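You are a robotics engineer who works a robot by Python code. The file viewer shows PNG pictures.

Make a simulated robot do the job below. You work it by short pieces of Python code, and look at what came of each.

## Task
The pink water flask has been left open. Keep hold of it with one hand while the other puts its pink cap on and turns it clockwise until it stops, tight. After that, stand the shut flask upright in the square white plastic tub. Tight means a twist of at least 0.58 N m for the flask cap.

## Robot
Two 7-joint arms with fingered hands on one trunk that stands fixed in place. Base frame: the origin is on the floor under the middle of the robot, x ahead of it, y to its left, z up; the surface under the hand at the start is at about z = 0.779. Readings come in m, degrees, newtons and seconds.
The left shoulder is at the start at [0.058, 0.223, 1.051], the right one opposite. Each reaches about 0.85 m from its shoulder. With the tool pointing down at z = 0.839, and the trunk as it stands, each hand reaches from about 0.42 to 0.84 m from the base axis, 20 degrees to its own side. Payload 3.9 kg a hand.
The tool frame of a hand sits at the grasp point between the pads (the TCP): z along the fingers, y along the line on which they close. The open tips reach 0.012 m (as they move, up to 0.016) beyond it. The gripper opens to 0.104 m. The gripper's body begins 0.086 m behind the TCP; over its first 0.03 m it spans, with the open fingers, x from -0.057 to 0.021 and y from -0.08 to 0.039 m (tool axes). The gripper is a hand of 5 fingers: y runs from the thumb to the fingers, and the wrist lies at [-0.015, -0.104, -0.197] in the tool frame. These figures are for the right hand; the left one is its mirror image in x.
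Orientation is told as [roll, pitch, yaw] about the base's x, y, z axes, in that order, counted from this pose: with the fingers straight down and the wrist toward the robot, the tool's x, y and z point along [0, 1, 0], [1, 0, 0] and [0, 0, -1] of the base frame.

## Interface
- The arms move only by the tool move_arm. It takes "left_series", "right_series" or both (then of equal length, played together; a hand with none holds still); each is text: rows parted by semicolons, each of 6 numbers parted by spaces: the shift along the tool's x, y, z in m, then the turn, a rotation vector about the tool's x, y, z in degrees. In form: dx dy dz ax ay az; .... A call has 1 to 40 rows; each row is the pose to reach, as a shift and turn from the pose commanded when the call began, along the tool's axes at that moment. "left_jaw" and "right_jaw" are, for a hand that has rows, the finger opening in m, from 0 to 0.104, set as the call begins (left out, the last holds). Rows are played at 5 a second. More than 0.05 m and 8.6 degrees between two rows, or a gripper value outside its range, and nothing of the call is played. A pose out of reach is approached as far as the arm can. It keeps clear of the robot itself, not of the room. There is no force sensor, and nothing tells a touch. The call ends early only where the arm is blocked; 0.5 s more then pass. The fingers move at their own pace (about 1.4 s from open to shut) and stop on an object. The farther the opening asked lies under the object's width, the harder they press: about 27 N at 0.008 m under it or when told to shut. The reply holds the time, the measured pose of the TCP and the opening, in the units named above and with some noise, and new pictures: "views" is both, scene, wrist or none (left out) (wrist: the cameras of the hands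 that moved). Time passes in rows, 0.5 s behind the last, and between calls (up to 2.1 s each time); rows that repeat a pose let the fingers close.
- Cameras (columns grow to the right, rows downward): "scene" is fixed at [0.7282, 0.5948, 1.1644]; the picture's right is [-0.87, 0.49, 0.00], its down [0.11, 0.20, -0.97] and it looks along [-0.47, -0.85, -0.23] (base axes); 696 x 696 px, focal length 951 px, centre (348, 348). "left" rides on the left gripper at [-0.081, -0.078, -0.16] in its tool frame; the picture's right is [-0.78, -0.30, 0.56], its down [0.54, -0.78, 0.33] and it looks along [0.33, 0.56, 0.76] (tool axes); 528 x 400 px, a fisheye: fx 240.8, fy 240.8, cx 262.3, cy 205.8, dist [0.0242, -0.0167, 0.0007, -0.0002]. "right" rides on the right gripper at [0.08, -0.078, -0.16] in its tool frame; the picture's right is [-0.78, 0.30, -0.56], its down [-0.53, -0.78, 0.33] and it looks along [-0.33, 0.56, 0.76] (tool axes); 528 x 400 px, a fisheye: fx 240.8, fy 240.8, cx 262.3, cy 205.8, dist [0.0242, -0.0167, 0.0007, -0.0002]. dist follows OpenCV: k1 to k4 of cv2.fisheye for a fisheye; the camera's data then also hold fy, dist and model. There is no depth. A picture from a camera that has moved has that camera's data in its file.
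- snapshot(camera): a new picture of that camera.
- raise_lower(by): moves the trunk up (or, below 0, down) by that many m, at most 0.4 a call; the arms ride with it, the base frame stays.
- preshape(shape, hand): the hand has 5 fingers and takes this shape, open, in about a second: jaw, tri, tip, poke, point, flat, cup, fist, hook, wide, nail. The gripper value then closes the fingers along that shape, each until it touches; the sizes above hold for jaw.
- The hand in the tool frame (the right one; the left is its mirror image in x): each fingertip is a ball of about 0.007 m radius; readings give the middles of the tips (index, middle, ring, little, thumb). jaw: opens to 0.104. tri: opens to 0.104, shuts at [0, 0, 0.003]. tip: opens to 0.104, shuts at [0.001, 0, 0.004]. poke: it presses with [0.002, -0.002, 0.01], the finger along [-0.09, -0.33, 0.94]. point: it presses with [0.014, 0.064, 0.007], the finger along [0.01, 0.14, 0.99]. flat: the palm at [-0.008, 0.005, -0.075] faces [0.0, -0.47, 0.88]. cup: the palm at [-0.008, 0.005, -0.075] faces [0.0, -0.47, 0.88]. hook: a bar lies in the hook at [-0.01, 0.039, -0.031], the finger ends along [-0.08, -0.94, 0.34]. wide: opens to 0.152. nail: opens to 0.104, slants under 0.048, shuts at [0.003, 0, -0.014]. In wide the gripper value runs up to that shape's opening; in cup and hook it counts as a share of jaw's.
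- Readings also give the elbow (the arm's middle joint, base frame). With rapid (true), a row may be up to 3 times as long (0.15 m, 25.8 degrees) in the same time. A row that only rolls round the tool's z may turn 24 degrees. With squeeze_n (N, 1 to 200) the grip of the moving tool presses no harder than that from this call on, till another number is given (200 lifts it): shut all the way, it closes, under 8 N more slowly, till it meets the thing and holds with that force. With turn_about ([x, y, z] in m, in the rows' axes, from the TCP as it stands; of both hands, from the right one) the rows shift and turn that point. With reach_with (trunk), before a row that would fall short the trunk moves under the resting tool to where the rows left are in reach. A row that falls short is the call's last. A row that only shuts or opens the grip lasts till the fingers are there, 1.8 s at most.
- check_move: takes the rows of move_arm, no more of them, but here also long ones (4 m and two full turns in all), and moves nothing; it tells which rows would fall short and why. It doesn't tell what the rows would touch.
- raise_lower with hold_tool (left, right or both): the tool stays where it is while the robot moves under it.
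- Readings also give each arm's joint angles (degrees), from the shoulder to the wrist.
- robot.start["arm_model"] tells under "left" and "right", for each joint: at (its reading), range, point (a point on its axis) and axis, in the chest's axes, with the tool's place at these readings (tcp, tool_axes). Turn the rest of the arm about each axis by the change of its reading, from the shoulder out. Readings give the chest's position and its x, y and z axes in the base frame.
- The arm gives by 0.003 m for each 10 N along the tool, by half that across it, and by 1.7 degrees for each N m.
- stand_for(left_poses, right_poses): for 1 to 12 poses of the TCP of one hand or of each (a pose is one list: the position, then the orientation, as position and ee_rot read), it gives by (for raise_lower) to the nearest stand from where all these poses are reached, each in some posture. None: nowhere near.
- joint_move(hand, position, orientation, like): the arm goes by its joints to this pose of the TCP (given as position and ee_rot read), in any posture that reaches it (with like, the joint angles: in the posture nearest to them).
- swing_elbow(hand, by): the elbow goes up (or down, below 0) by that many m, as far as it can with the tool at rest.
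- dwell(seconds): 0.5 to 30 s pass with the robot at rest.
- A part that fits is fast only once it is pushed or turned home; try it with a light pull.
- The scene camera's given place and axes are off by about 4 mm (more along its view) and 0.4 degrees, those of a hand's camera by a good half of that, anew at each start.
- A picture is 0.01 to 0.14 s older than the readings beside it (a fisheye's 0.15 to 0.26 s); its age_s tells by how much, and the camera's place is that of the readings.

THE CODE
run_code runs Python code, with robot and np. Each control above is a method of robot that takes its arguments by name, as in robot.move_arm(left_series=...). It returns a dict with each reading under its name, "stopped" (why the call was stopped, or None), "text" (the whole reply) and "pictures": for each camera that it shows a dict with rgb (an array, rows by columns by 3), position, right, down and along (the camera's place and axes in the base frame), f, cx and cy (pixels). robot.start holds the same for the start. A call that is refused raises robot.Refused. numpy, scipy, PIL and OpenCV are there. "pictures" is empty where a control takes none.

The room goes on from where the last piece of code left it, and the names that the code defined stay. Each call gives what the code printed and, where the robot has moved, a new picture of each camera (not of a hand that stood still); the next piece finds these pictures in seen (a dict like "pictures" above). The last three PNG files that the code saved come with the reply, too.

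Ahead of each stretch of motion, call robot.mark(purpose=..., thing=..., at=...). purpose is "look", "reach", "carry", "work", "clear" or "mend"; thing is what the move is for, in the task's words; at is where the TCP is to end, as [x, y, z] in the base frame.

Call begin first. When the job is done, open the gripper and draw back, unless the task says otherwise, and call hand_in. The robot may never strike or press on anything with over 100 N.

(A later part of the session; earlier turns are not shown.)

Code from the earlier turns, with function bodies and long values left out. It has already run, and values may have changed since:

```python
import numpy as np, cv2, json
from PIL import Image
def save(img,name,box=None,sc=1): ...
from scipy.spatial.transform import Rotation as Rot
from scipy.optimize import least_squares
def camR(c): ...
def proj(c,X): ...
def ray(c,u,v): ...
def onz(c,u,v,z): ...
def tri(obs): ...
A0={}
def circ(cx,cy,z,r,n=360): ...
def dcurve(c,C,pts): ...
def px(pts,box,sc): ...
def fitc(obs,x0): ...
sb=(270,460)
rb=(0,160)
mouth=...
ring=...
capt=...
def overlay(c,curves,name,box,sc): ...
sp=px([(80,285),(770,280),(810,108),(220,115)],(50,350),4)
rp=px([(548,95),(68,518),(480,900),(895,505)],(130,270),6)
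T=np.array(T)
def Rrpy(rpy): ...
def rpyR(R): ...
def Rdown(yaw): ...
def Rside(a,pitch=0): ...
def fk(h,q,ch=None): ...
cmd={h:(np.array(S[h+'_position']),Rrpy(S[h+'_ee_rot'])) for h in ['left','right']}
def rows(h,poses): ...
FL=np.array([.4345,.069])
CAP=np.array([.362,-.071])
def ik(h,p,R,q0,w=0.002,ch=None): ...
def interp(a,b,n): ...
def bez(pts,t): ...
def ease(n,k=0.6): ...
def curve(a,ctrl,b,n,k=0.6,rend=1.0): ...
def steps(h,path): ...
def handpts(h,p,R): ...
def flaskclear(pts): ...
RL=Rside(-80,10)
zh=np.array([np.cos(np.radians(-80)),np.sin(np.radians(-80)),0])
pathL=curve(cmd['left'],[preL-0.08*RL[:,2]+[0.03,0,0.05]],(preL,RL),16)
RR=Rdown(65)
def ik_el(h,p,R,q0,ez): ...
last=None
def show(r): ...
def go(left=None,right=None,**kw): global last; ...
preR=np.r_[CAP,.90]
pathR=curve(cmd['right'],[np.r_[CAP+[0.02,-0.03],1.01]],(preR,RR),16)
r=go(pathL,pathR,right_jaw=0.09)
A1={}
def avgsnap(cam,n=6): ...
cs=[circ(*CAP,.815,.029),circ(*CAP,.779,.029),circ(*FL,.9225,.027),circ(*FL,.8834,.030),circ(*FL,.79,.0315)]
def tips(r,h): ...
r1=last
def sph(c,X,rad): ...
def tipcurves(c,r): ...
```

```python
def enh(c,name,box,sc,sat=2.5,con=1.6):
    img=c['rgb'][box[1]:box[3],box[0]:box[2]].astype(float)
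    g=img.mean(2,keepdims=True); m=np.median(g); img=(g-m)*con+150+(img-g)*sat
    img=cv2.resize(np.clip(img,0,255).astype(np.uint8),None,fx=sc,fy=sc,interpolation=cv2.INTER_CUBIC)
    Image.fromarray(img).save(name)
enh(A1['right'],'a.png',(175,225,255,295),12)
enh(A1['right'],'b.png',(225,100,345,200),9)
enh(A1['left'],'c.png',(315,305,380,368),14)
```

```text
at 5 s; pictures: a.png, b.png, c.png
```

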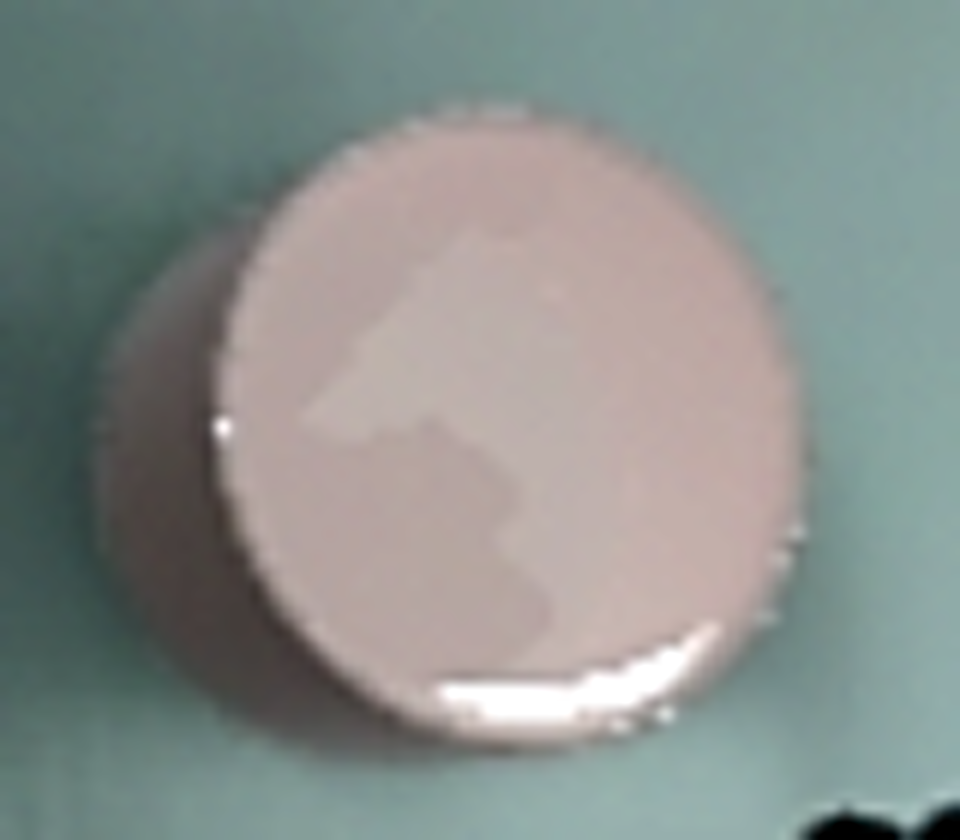

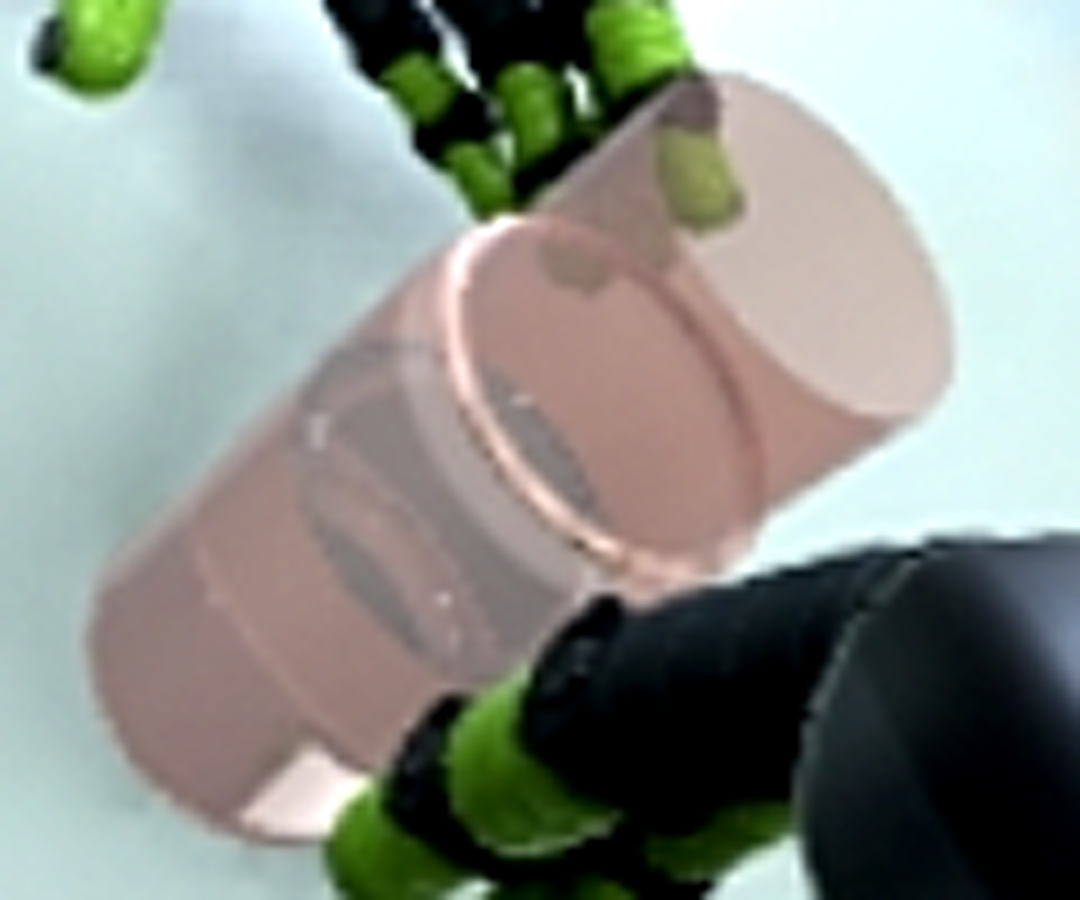

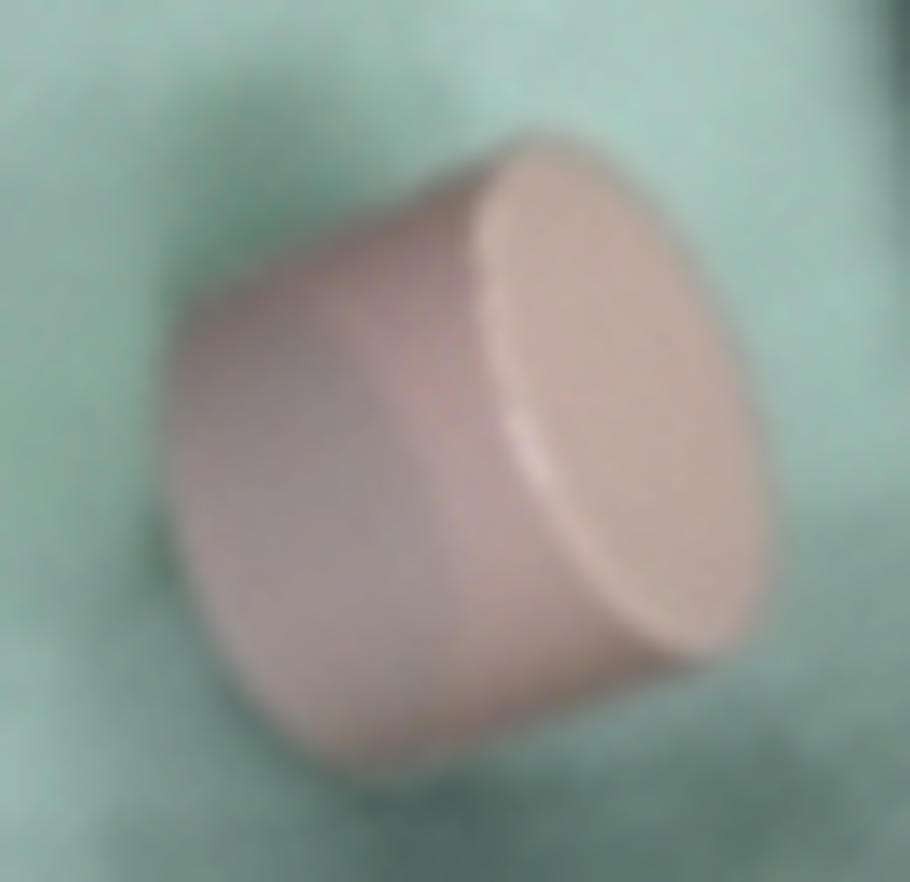

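```python
def corr(c,d):
    c=dict(c); Rc=camR(c).T; c['position']=c['position']+Rc@d[:3]
    Rn=Rc@Rot.from_rotvec(d[3:]).as_matrix(); c['right'],c['down'],c['along']=Rn.T; return c
def sdcurve(c,C,pts):
    a=proj(c,C); ab=np.roll(a,-1,0)-a; L=(ab*ab).sum(1); out=[]
    for q in pts:
        t=np.clip(((q-a)*ab).sum(1)/L,0,1); d=np.linalg.norm(a+ab*t[:,None]-q,axis=1); i=d.argmin()
        out.append(d[i]*np.sign(ab[i,0]*(q-a[i])[1]-ab[i,1]*(q-a[i])[0]))
    return np.array(out)
def silres(c,P,ax,r,pts):
    out=[]
    for u,v in pts:
        d=ray(c,u,v); n=np.cross(d,ax); n/=np.linalg.norm(n); dist=abs((P-c['position'])@n)
        out.append((dist-r)*c['f']/np.linalg.norm(P-c['position']))
    return np.array(out)
Z=np.array([0,0,1.])
OB=[] # (camname,cam,kind,fn,pts,sigma)
def addc(n,c,fn,pts,s=.5): OB.append((n,c,'c',fn,pts,s))
def adds(n,c,fn,pts,s=.5): OB.append((n,c,'s',fn,pts,s))
def addp(n,c,fn,pts,s=1.): OB.append((n,c,'p',fn,pts,s))
G0=dict(fx=.433,fy=.069,zm=.9225,rn=.027,zr=.8834,rr=.028,rb=.0313,cx=.362,cy=-.068,cz=.816,cr=.029,zt=.779)
mouthf=lambda g:circ(g['fx'],g['fy'],g['zm'],g['rn'],120); ringf=lambda g:circ(g['fx'],g['fy'],g['zr'],g['rr'],120)
captf=lambda g:circ(g['cx'],g['cy'],g['cz'],g['cr']-.0003,120); capbf=lambda g:circ(g['cx'],g['cy'],g['zt'],g['cr'],120)
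neckf=lambda g:(np.array([g['fx'],g['fy'],.90]),Z,g['rn']); bodyf=lambda g:(np.array([g['fx'],g['fy'],.84]),Z,g['rb']); capsf=lambda g:(np.array([g['cx'],g['cy'],.80]),Z,g['cr'])
c=A0['scene']
addc('scene',c,mouthf,mouth[0][1]); addc('scene',c,ringf,px([(316,424),(220,410),(420,408),(150,355),(483,355)],sb,4),1)
adds('scene',c,neckf,px([(158,200),(160,300),(475,200),(473,300)],sb,4)); adds('scene',c,bodyf,px([(134,450),(136,650),(139,820),(498,450),(496,650),(494,820)],sb,4))
addc('left',A0['left'],mouthf,mouth[1][1],.8); addc('left',A0['left'],ringf,ring[1][1],.8)
addc('right',A0['right'],captf,capt[0][1],.6); addc('left',A0['left'],captf,capt[1][1],.8)
addc('right',A0['right'],capbf,px([(284,760),(265,690),(255,828)],rb,6),.7)
c=A1['right'];b=(175,225)
addc('right',c,captf,px([(490,108),(330,165),(235,305),(220,430),(275,600),(400,720),(520,750),(680,710),(770,605),(808,450),(765,290),(650,160)],b,12))
addc('right',c,capbf,px([(95,470),(125,345),(200,245),(135,610),(230,715),(330,757)],b,12),.7)
b=(225,100)
addc('right',c,mouthf,px([(730,72),(830,128),(915,245),(953,350),(925,410),(865,413),(780,365),(700,270)],b,9))
addc('right',c,ringf,px([(505,222),(458,275),(462,380),(520,480),(610,553),(690,572)],b,9),.8)
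adds('right',c,neckf,px([(850,460),(790,500)],b,9)); adds('right',c,bodyf,px([(380,308),(250,440),(130,550)],b,9))
c=A1['left'];b=(315,305)
addc('left',c,captf,px([(545,130),(475,230),(500,410),(590,575),(700,660),(775,560),(750,375),(665,215)],b,14),.6)
addc('left',c,capbf,px([(165,350),(168,490),(225,660),(320,760)],b,14),.7)
adds('left',c,capsf,px([(290,255),(430,185),(500,740),(630,690)],b,14),.6)
b=(200,170)
adds('left',c,neckf,px([(640,228),(720,165),(780,460),(870,400)],b,5),.6); adds('left',c,bodyf,px([(480,312),(380,380),(290,447),(640,568),(560,612),(480,653)],b,5),.6)
addc('left',c,ringf,px([(558,295),(580,370),(630,455),(690,503),(725,500)],b,5),.8)
addc('left',c,mouthf,px([(742,170),(790,260),(850,335),(895,368)],b,5),1.5)
tl=tips(r1,'left');tr=tips(r1,'right')
def addtips(n,c,Xs,pts,s=1.): addp(n,c,lambda g,Xs=np.array(Xs):Xs,pts,s)
addtips('scene',A1['scene'],[tr[0],tr[1],tl[0],tl[4]],px([(272,250),(180,254),(192,920),(742,728)],(290,410),4),1.5)
addtips('left',A1['left'],[tl[0],tl[1],tl[2],tl[4],tr[0],tr[1],tr[4]],px([(272,122),(205,170),(127,205),(473,752),(977,633),(957,572),(1120,755)],(200,170),5),1.)
addtips('right',A1['right'],[tl[4],tl[0],tl[2],tr[0],tr[1],tr[4]],px([(128,127),(463,208),(385,243),(288,577),(366,628),(127,1153)],(210,80),5),1.)
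for i in range(4):
    for k,v in zip('xyz',T[i]): G0['t%d%s'%(i,k)]=v
tubf=lambda idx:(lambda g:np.array([[g['t%d%s'%(i,k)] for k in 'xyz'] for i in idx]))
addp('scene',A0['scene'],tubf(range(4)),sp,2); addp('right',A0['right'],tubf(range(4)),rp,2)
CN=['scene','left','right']
def BA(G0,pri={'zt':(.779,.001)},verbose=True):
    keys=list(G0)
    def unpack(x): return dict(zip(keys,x[18:])),{n:x[6*i:6*i+6] for i,n in enumerate(CN)}
    def res(x,split=False):
        g,D=unpack(x); out=[]
        for n,c,k,fn,pts,s in OB:
            cc=corr(c,D[n])
            if k=='c': e=sdcurve(cc,fn(g),pts)
            elif k=='s': e=silres(cc,*fn(g),pts)
            else: e=(proj(cc,fn(g))-pts).ravel()
            out.append(e/s)
        for n in CN:
            sc=1 if n=='scene' else .6
            out.append(D[n]/np.r_[.003,.003,.005 if n=='scene' else .003,[np.radians(.3)]*3]/sc)
        for k,(m,s) in pri.items(): out.append([(g[k]-m)/s])
        return out if split else np.concatenate(out)
    r=least_squares(res,np.r_[np.zeros(18),[G0[k] for k in keys]],x_scale=.001,loss='soft_l1',max_nfev=40)
    g,D=unpack(r.x); cov=np.linalg.pinv(r.jac.T@r.jac); sd=np.sqrt(np.diag(cov))[18:]
    if verbose:
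        print({k:(round(float(g[k]),4),round(float(s)*1000,1)) for k,s in zip(keys,sd) if k[0]!='t'})
        for n in CN: print(n,(D[n][:3]*1000).round(1),np.degrees(D[n][3:]).round(2))
        print([(o[0][0]+o[2],round(float(np.sqrt(np.mean(e**2))*o[5]),2)) for o,e in zip(OB,res(r.x,True))])
    return g,D
G,D=BA(G0)
print(tubf(range(4))(G).round(3))
```

```text
{'fx': (0.4327, 0.4), 'fy': (0.0681, 0.5), 'zm': (0.9197, 0.5), 'rn': (0.0267, 0.2), 'zr': (0.8798, 0.6), 'rr': (0.0282, 0.3), 'rb': (0.0312, 0.2), 'cx': (0.3602, 0.4), 'cy': (-0.0693, 0.5), 'cz': (0.8177, 0.6), 'cr': (0.0296, 0.2), 'zt': (0.7791, 0.6)}
scene [1.4 2.2 2.9] [-0.04  0.01  0.02]
left [ 0.  -2.   0.9] [0.02 0.1  0.12]
right [-0.4  2.5 -0.5] [-0.11 -0.22  0.38]
[('sc', 0.44), ('sc', 0.78), ('ss', 0.15), ('ss', 0.16), ('lc', 0.19), ('lc', 0.53), ('rc', 0.24), ('lc', 0.44), ('rc', 0.3), ('rc', 0.2), ('rc', 0.24), ('rc', 0.26), ('rc', 0.32), ('rs', 0.24), ('rs', 0.66), ('lc', 0.35), ('lc', 0.19), ('ls', 0.44), ('ls', 0.86), ('ls', 0.28), ('lc', 0.71), ('lc', 1.99), ('sp', 1.28), ('lp', 0.69), ('rp', 0.79), ('sp', 0.18), ('rp', 0.29)]
[[ 0.521 -0.36   0.866]
 [ 0.362 -0.285  0.863]
 [ 0.291 -0.425  0.867]
 [ 0.443 -0.519  0.863]]
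at 5 s; pictures: none, as the robot has not moved
```

```python
FL=np.array([G['fx'],G['fy']]); CAP=np.array([G['cx'],G['cy']])
gL=np.r_[FL,.842]+0.007*zh
gR=np.r_[CAP+[.0007,.0005],.805]
pL=curve(cmd['left'],[],(gL,RL),6); pR=curve(cmd['right'],[],(gR+[0,0,.03],RR),6)
r=go(pL,pR)
r2=r
A2={n:avgsnap(n,4) for n in CN}
def model(g): return [mouthf(g),ringf(g),circ(g['fx'],g['fy'],.79,g['rb']),captf(g),capbf(g)]
overlay(corr(A2['right'],D['right']),model(G),'a.png',(190,90,400,330),4)
overlay(corr(A2['left'],D['left']),model(G),'b.png',(190,140,430,350),4)
```

```text
left [0.4329 0.06   0.8428] [-80.0, 0.2, 9.8] w 0.1037 | err mm [-1.  -1.2  0.8] rot(base) [-0.03  0.2  -0.2 ] elbow [0.0657, 0.4178, 0.7846] q [7.2, 37.7, -21.7, 130.0, 40.9, -25.9, 78.8]
right [ 0.3604 -0.0682  0.837 ] [-0.3, 0.2, 64.9] w 0.0886 | err mm [-0.5  0.6  2. ] rot(base) [-0.31 -0.19 -0.1 ] elbow [0.2726, -0.4534, 0.9566] q [73.5, 48.1, -64.6, 135.5, -109.7, 70.7, -162.3]
t 7.0 stopped None chest [0.019, 0.0002, 1.0562]
["left joints allow a turn about the tool's z of: [360.0, -120.0]", "right joints allow a turn about the tool's z of: [340.0, 0.0]"]
at 7 s; pictures: scene, right, left, a.png, b.png
```

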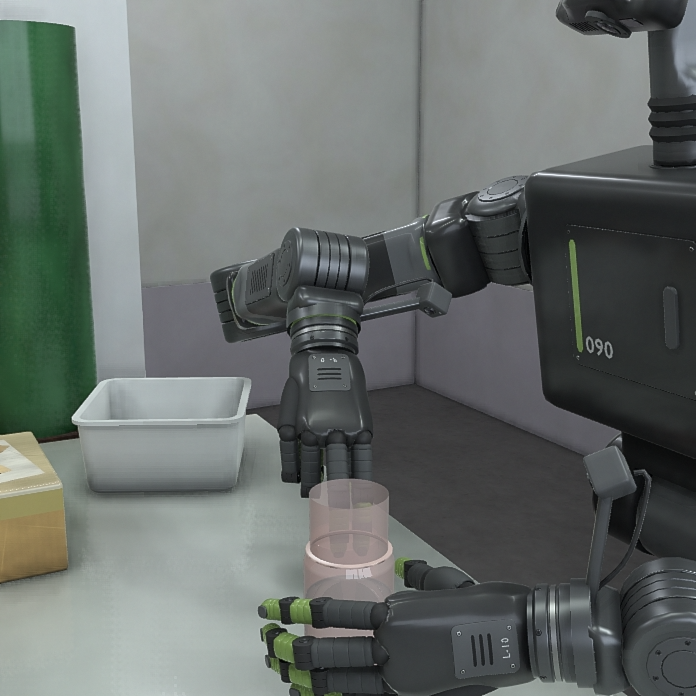

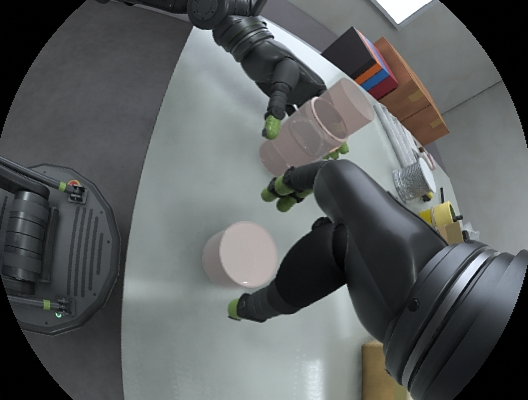

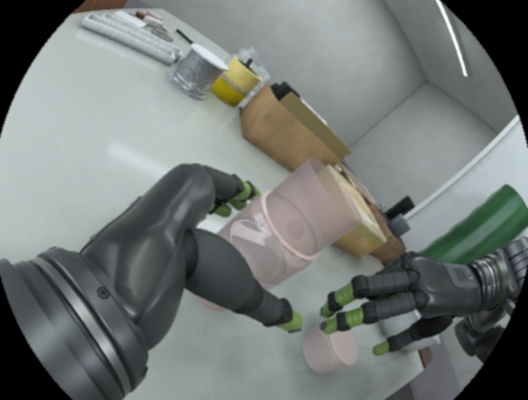

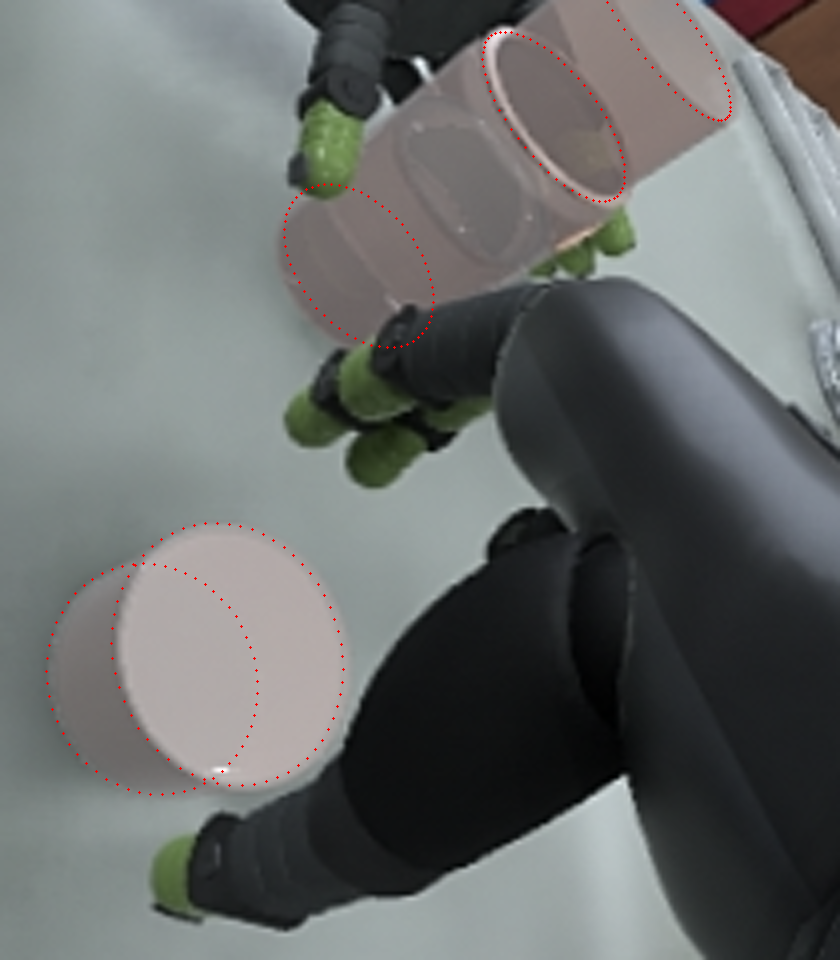

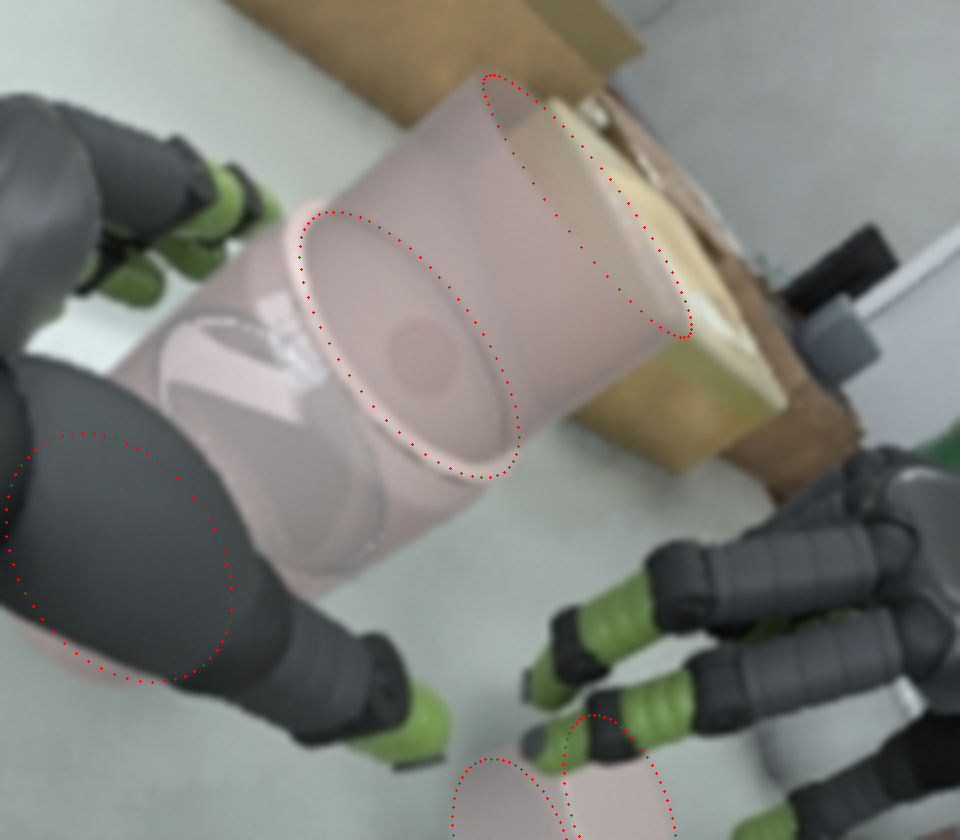

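```python
gL=gL+0.0012*RL[:,1]
gR=np.r_[CAP+[.0005,-.0003],.804]
pR=curve(cmd['right'],[],(gR,RR),4)
r=go([(gL,RL)]*4,pR,left_jaw=0.0)
print(r['left_fingertips'])
r=go(None,[(gR,RR)]*2,right_jaw=0.0)
print(r['left_fingertips']);print(r['right_fingertips'])
r3=r
A3={n:avgsnap(n,4) for n in CN}
overlay(corr(A3['right'],D['right']),model(G),'a.png',(190,60,420,330),4)
overlay(corr(A3['left'],D['left']),model(G),'b.png',(190,140,430,390),4)
overlay(corr(A3['scene'],D['scene']),model(G),'c.png',(260,460,460,696),4)
```

```text
left [0.4339 0.0606 0.8444] [-80.0, 0.2, 9.8] w 0.0693 | err mm [-1.2 -0.9  2.4] rot(base) [-0.03  0.2  -0.2 ] elbow [0.0673, 0.4192, 0.7871] q [7.5, 37.7, -21.8, 129.8, 41.0, -25.9, 78.8]
right [ 0.3598 -0.0691  0.8047] [-0.3, 0.2, 64.9] w 0.0886 | err mm [-0.9  0.5  0.7] rot(base) [-0.31 -0.19 -0.1 ] elbow [0.2596, -0.4548, 0.9417] q [69.1, 48.8, -67.1, 134.8, -114.9, 67.4, -163.9]
t 8.3 stopped None chest [0.019, 0.0001, 1.0562]
["left joints allow a turn about the tool's z of: [360.0, -120.0]", "right joints allow a turn about the tool's z of: [340.0, 0.0]"]
[[-0.0053, 0.0422, 0.0042], [0.0112, 0.042, 0.0039], [0.0271, 0.0422, -0.0002], [0.0432, 0.0432, -0.0129], [-0.0001, -0.0419, 0.0032]]
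left [0.4339 0.0604 0.8445] [-80.0, 0.0, 9.8] w 0.046 | err mm [-1.2 -1.1  2.5] rot(base) [-0.   0.  -0.2] elbow [0.0673, 0.4192, 0.7871] q [7.5, 37.7, -21.8, 129.8, 41.0, -25.9, 78.7]
right [ 0.3597 -0.069   0.8049] [-0.3, 0.2, 64.9] w 0.0505 | err mm [-1.   0.6  0.9] rot(base) [-0.31 -0.19 -0.1 ] elbow [0.2598, -0.4576, 0.942] q [69.1, 48.8, -67.1, 134.8, -114.9, 67.5, -163.9]
t 10.2 stopped None chest [0.0194, -0.0004, 1.0563]
["right joints allow a turn about the tool's z of: [340.0, 0.0]"]
[[-0.0061, 0.0306, 0.0035], [0.0105, 0.0331, 0.0044], [0.0275, 0.0353, 0.0006], [0.0411, 0.0362, -0.012], [-0.001, -0.0342, 0.003]]
[[0.0087, 0.0337, 0.0035], [-0.0089, 0.0343, 0.0038], [-0.0251, -0.0072, -0.0574], [-0.0358, -0.0081, -0.0649], [-0.0001, -0.0319, 0.0027]]
at 10 s; pictures: scene, right, left, a.png, b.png, c.png
```

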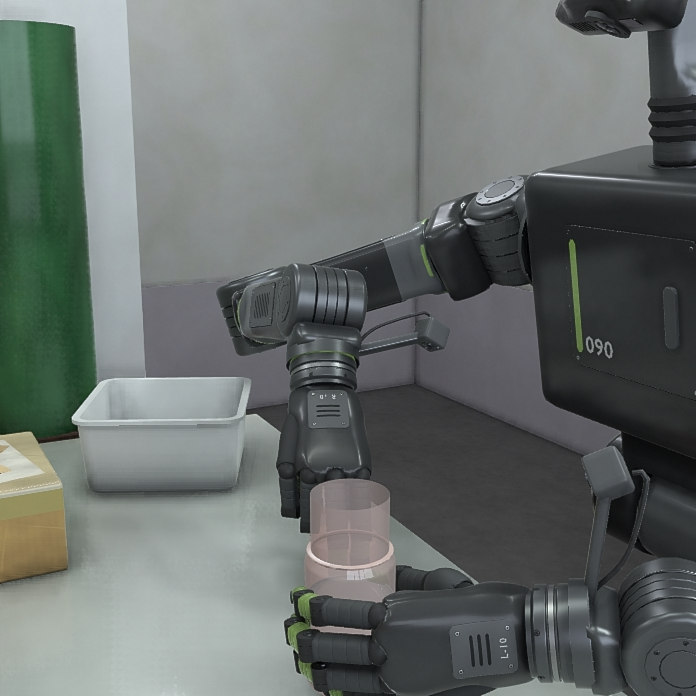

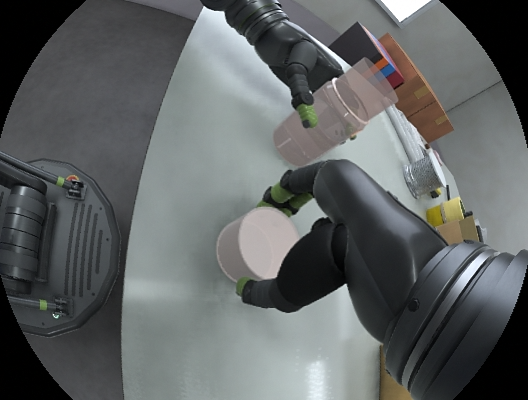

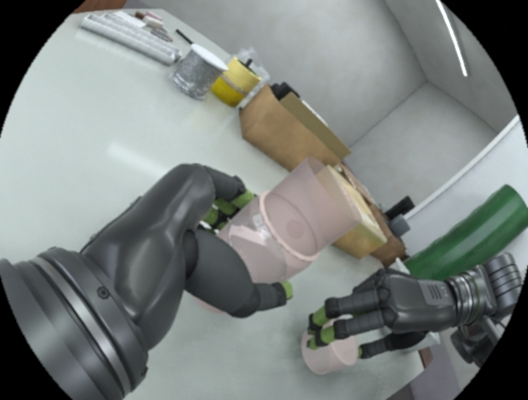

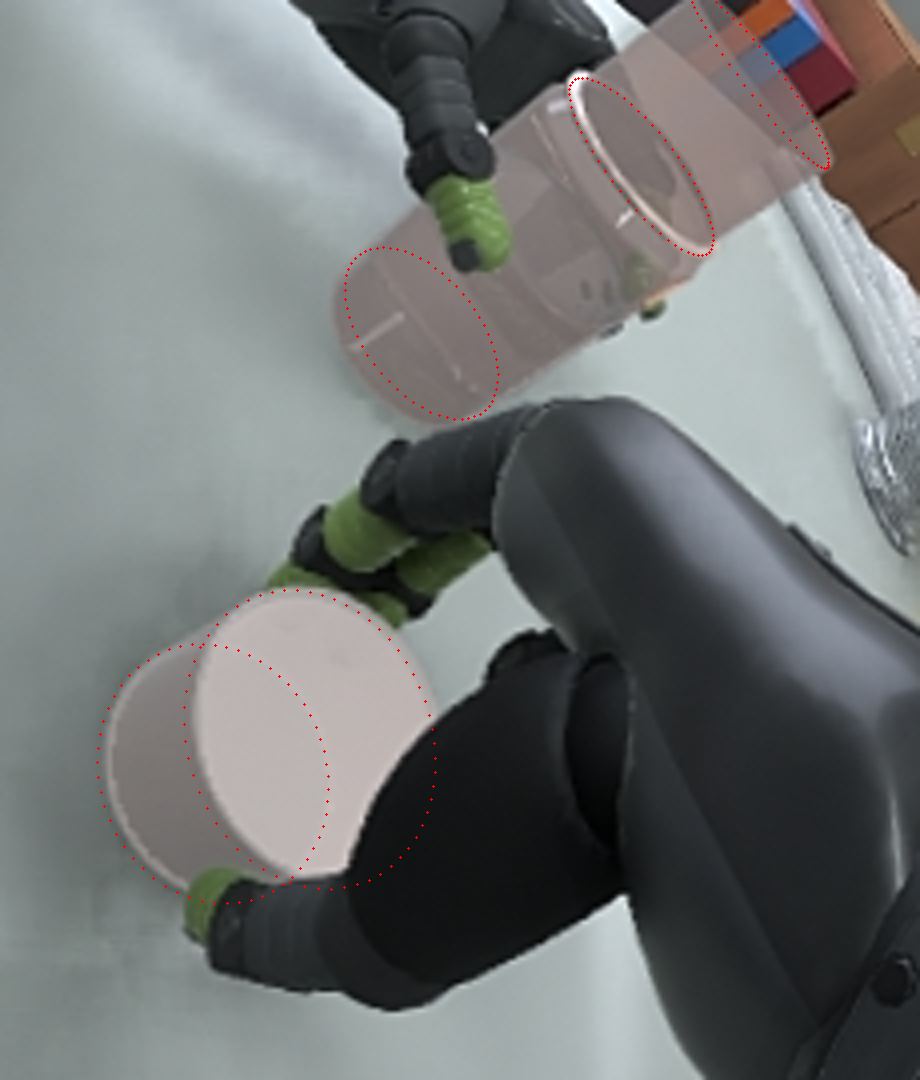

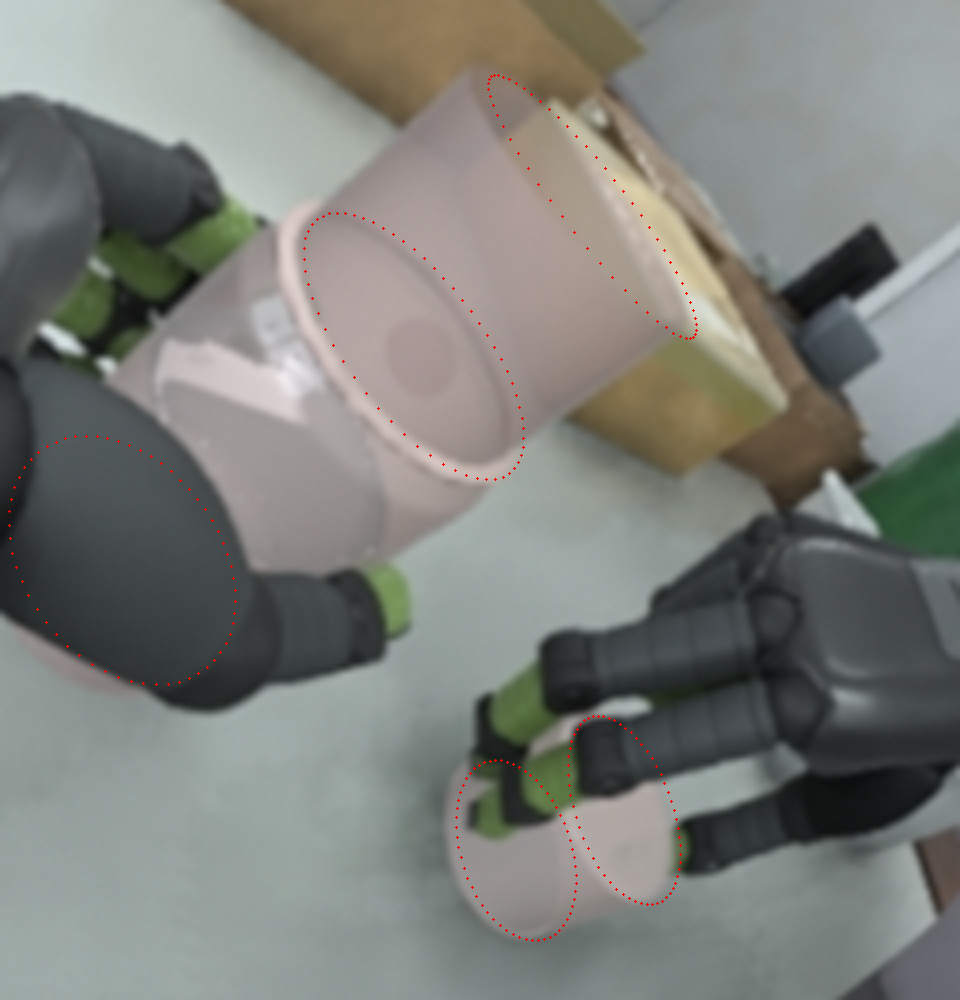

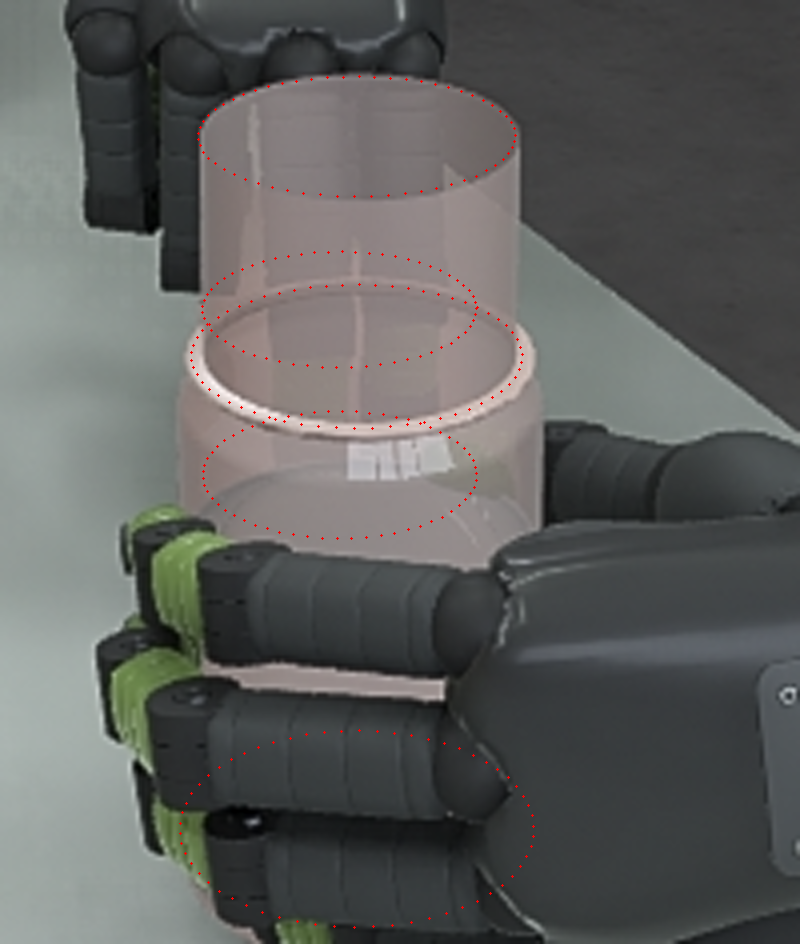

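```python
hov=np.r_[FL+[.0002,.0015],.957]
pR=curve(cmd['right'],[np.r_[CAP,.93],np.r_[CAP*.7+FL*.3,.985],np.r_[FL,.985]],(hov,RR),14)
def cappts(p,R): 
    t=np.linspace(0,2*np.pi,24); return p+np.c_[.03*np.cos(t),.03*np.sin(t),np.full(24,.026)]@R.T
print(steps('right',pR),[round(float(min(flaskclear(handpts('right',*x)),flaskclear(cappts(*x)))),3) for x in pR])
ck=robot.check_move(right_series=rows('right',pR)); print(ck['text'])
if ck['text'].startswith('every row'):
    robot.mark(purpose='carry',thing='the pink cap, onto the flask',at=[float(v) for v in np.r_[FL,.915]])
    r=go(None,pR); r4=r; print(r['right_fingertips'])
    A4={n:avgsnap(n,6) for n in CN}
    enh(A4['scene'],'a.png',(280,400,420,590),6,2,1.3)
    enh(A4['left'],'b.png',(240,110,430,290),6,2,1.3)
    enh(A4['right'],'c.png',(170,190,320,330),7,2,1.3)
```

```text
(np.float64(0.0278), np.float64(0.0)) [0.049, 0.047, 0.043, 0.035, 0.022, 0.01, 0.024, 0.019, 0.023, 0.024, 0.021, 0.017, 0.012, 0.008]
every row is in reach
right fingertips at the last pose, as now bent (base frame): [[0.439, 0.105, 0.954], [0.454, 0.097, 0.954], [0.451, 0.054, 1.016], [0.461, 0.048, 1.023], [0.418, 0.041, 0.955]]
left [0.4341 0.0609 0.8445] [-80.1, 0.1, 9.8] w 0.0462 | err mm [-1.  -0.6  2.5] rot(base) [-0.12  0.08 -0.2 ] elbow [0.0658, 0.4159, 0.7892] q [7.4, 37.7, -22.0, 129.6, 41.0, -25.7, 78.6]
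right [0.4323 0.0705 0.9575] [-0.1, -0.1, 65.0] w 0.0463 | err mm [-0.6  0.9  0.5] rot(base) [ 0.05 -0.13 -0.  ] elbow [0.3741, -0.3065, 1.0371] q [94.5, 17.9, -64.9, 107.1, -102.0, 79.6, -158.1]
t 13.4 stopped None chest [0.0193, 0.0016, 1.0587]
["right joints allow a turn about the tool's z of: [160.0, -10.0]"]
[[0.0092, 0.0328, 0.0042], [-0.0085, 0.0338, 0.0034], [-0.0247, -0.0058, -0.0658], [-0.0365, -0.0063, -0.0714], [-0.0001, -0.0323, 0.0028]]
at 13 s; pictures: scene, right, a.png, b.png, c.png
```

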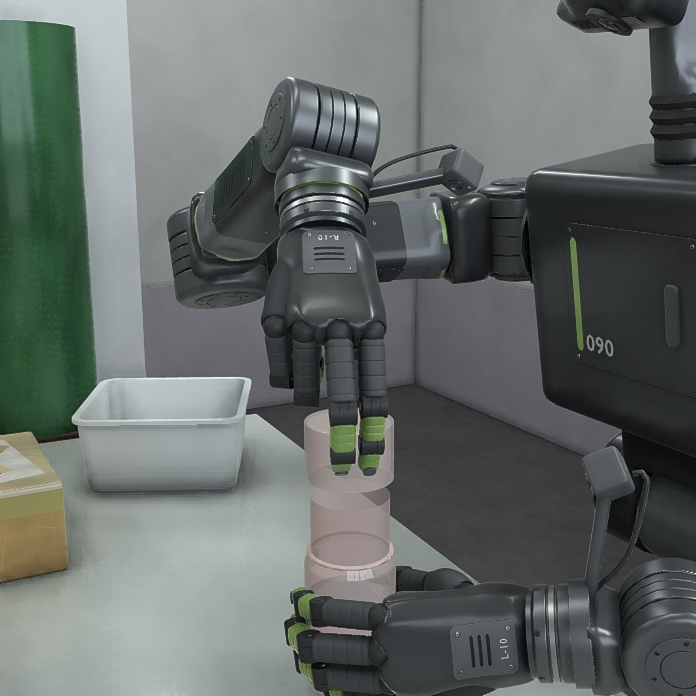

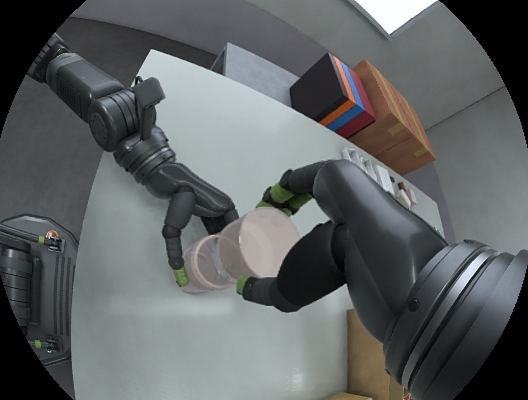

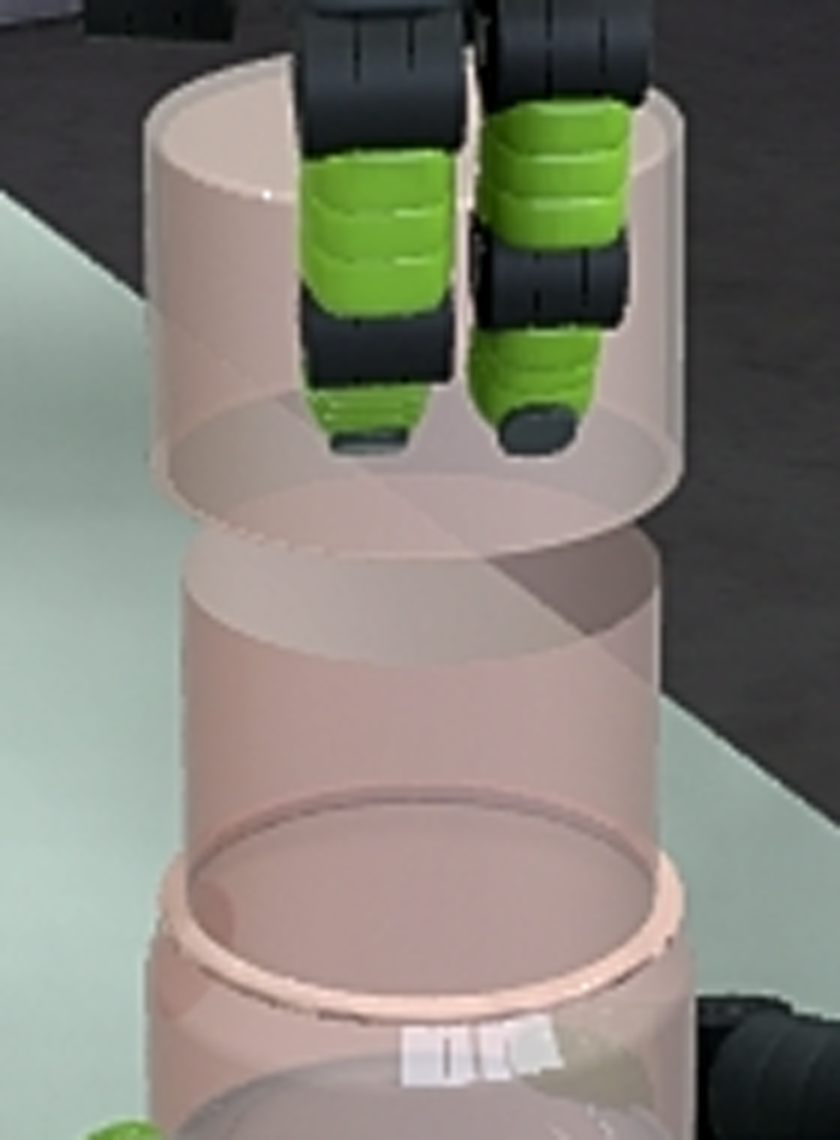

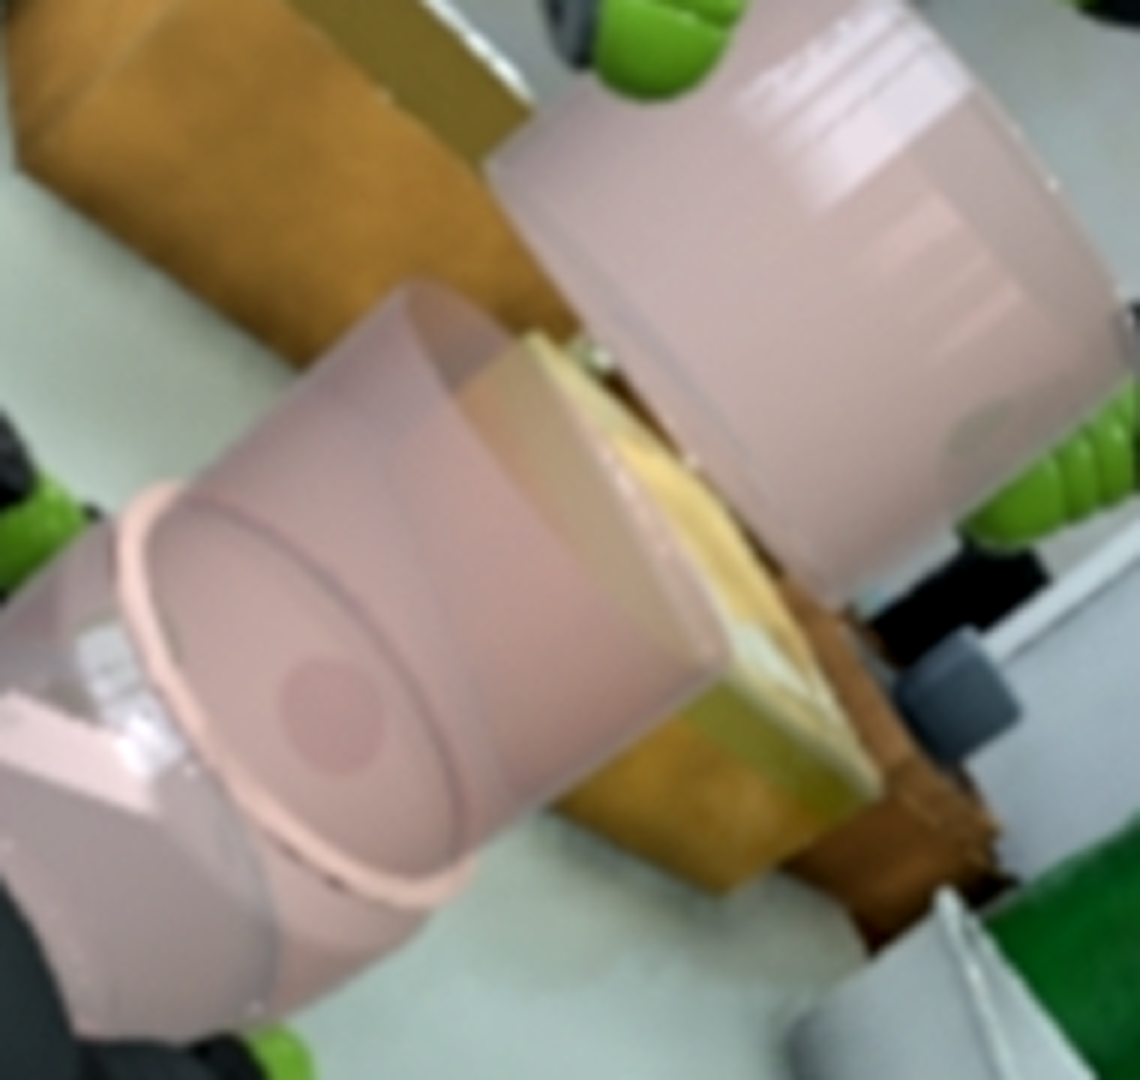

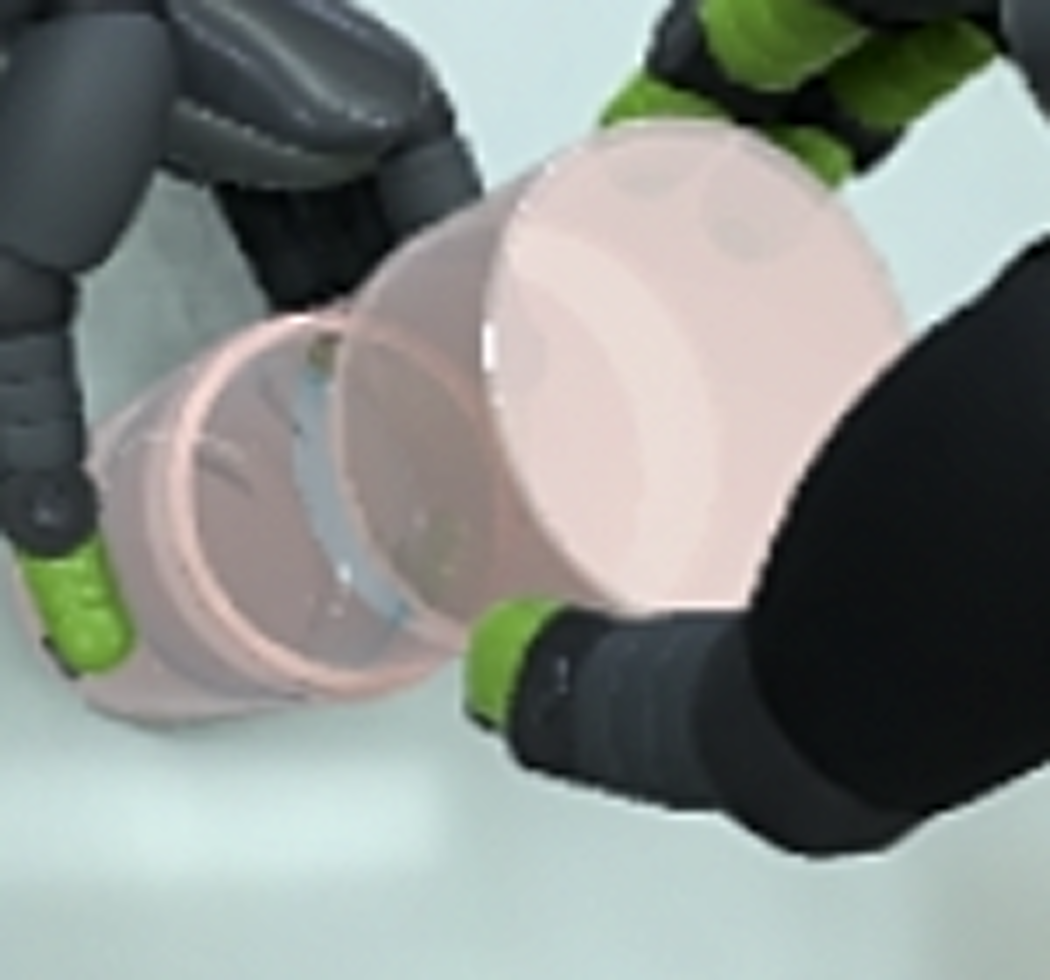

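```python
def circ3(P,ax,r,n=120):
    ax=ax/np.linalg.norm(ax); a=np.cross([0,1.,0],ax);a/=np.linalg.norm(a);b=np.cross(ax,a)
    t=np.linspace(0,2*np.pi,n,endpoint=False); return P+r*(np.outer(np.cos(t),a)+np.outer(np.sin(t),b))
def axv(x): v=np.array([x[0],x[1],1.]); return v/np.linalg.norm(v)
cs_,cl_,cr_=[corr(A4[n],D[n]) for n in CN]
bs=(280,400);bl=(240,110);br=(170,190)
def fcap(x):
    P=x[:3];a=axv(x[3:5]);r=x[5];h=x[6]
    return np.r_[silres(cs_,P,a,r,px([(144,140),(147,300),(150,455),(686,140),(686,300),(685,455)],bs,6)),
      silres(cl_,P,a,r,px([(490,163),(555,110),(840,600),(950,528),(1100,418)],bl,6)),
      sdcurve(cs_,circ3(P,a,r),px([(400,558),(250,538),(580,538)],bs,6)),
      .5*sdcurve(cr_,circ3(P,a,r),px([(328,420),(350,530),(410,630),(360,290)],br,7)),
      .5*sdcurve(cr_,circ3(P+h*a,a,r-.0005),px([(680,118),(800,160),(890,280),(560,160)],br,7)),
      sdcurve(cs_,circ3(P+h*a,a,r-.0005),px([(270,54),(190,80),(665,92)],bs,6))]
rc=least_squares(fcap,[*FL,.932,0,0,.0296,.0386],x_scale=.001); print('cap',rc.x.round(4),np.degrees(rc.x[3:5]).round(2),rc.fun.round(1))
def ffl(x):
    P=x[:3];a=axv(x[3:5]);r=x[5]
    return np.r_[silres(cs_,P,a,r,px([(181,590),(184,720),(186,850),(662,590),(661,720),(659,850)],bs,6)),
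      silres(cl_,P,a,r,px([(400,288),(300,377),(200,470),(720,678),(600,770),(490,845)],bl,6)),
      sdcurve(cs_,circ3(P,a,r),px([(420,662),(250,637),(590,632),(420,472)],bs,6)),
      .5*sdcurve(cl_,circ3(P,a,r),px([(415,280),(480,310),(450,390),(560,540),(700,660)],bl,6)),
      silres(cs_,P,a,x[6],px([(143,990),(146,1110),(695,980),(695,1130)],bs,6)),
      silres(cl_,P,a,x[6],px([(50,565),(5,605),(400,948),(290,1015)],bl,6))]
rf=least_squares(ffl,[*FL,.92,0,0,.0267,.0312],x_scale=.001); print('flask',rf.x.round(4),np.degrees(rf.x[3:5]).round(2),rf.fun.round(1))
p=np.array(r4['right_position']);R=Rrpy(r4['right_ee_rot']); print('cap bottom in tool',(R.T@(rc.x[:3]-p)).round(4),(R.T@axv(rc.x[3:5])).round(3))
```

```text
cap [ 0.4351  0.0729  0.9331 -0.0157 -0.0279  0.0295  0.0405] [-0.9 -1.6] [ 0.5  0.2 -0.  -0.   0.2  0.3 -0.2 -0.4 -1.2 -0.4 -0.2 -0.  -0.2 -0.3
  0.5  0.7  1.6  0.8  0.2 -0.2 -0.8  0.8  0.5 -0.1 -0.1]
flask [0.434  0.0723 0.9206 0.0037 0.0145 0.027  0.0313] [0.21 0.83] [-0.  -0.4 -0.6 -0.3 -0.2 -0.2  0.3  0.7  0.5 -0.4  0.4  0.3 -0.7 -0.
 -1.4  0.8  0.3 -1.3  1.3  1.4  0.5  0.3 -0.  -0.3  0.2 -0.3  0.1  0.1
 -0.1]
cap bottom in tool [-0.0015  0.0033  0.0245] [ 0.001 -0.03  -1.   ]
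at 13 s; pictures: none, as the robot has not moved
```

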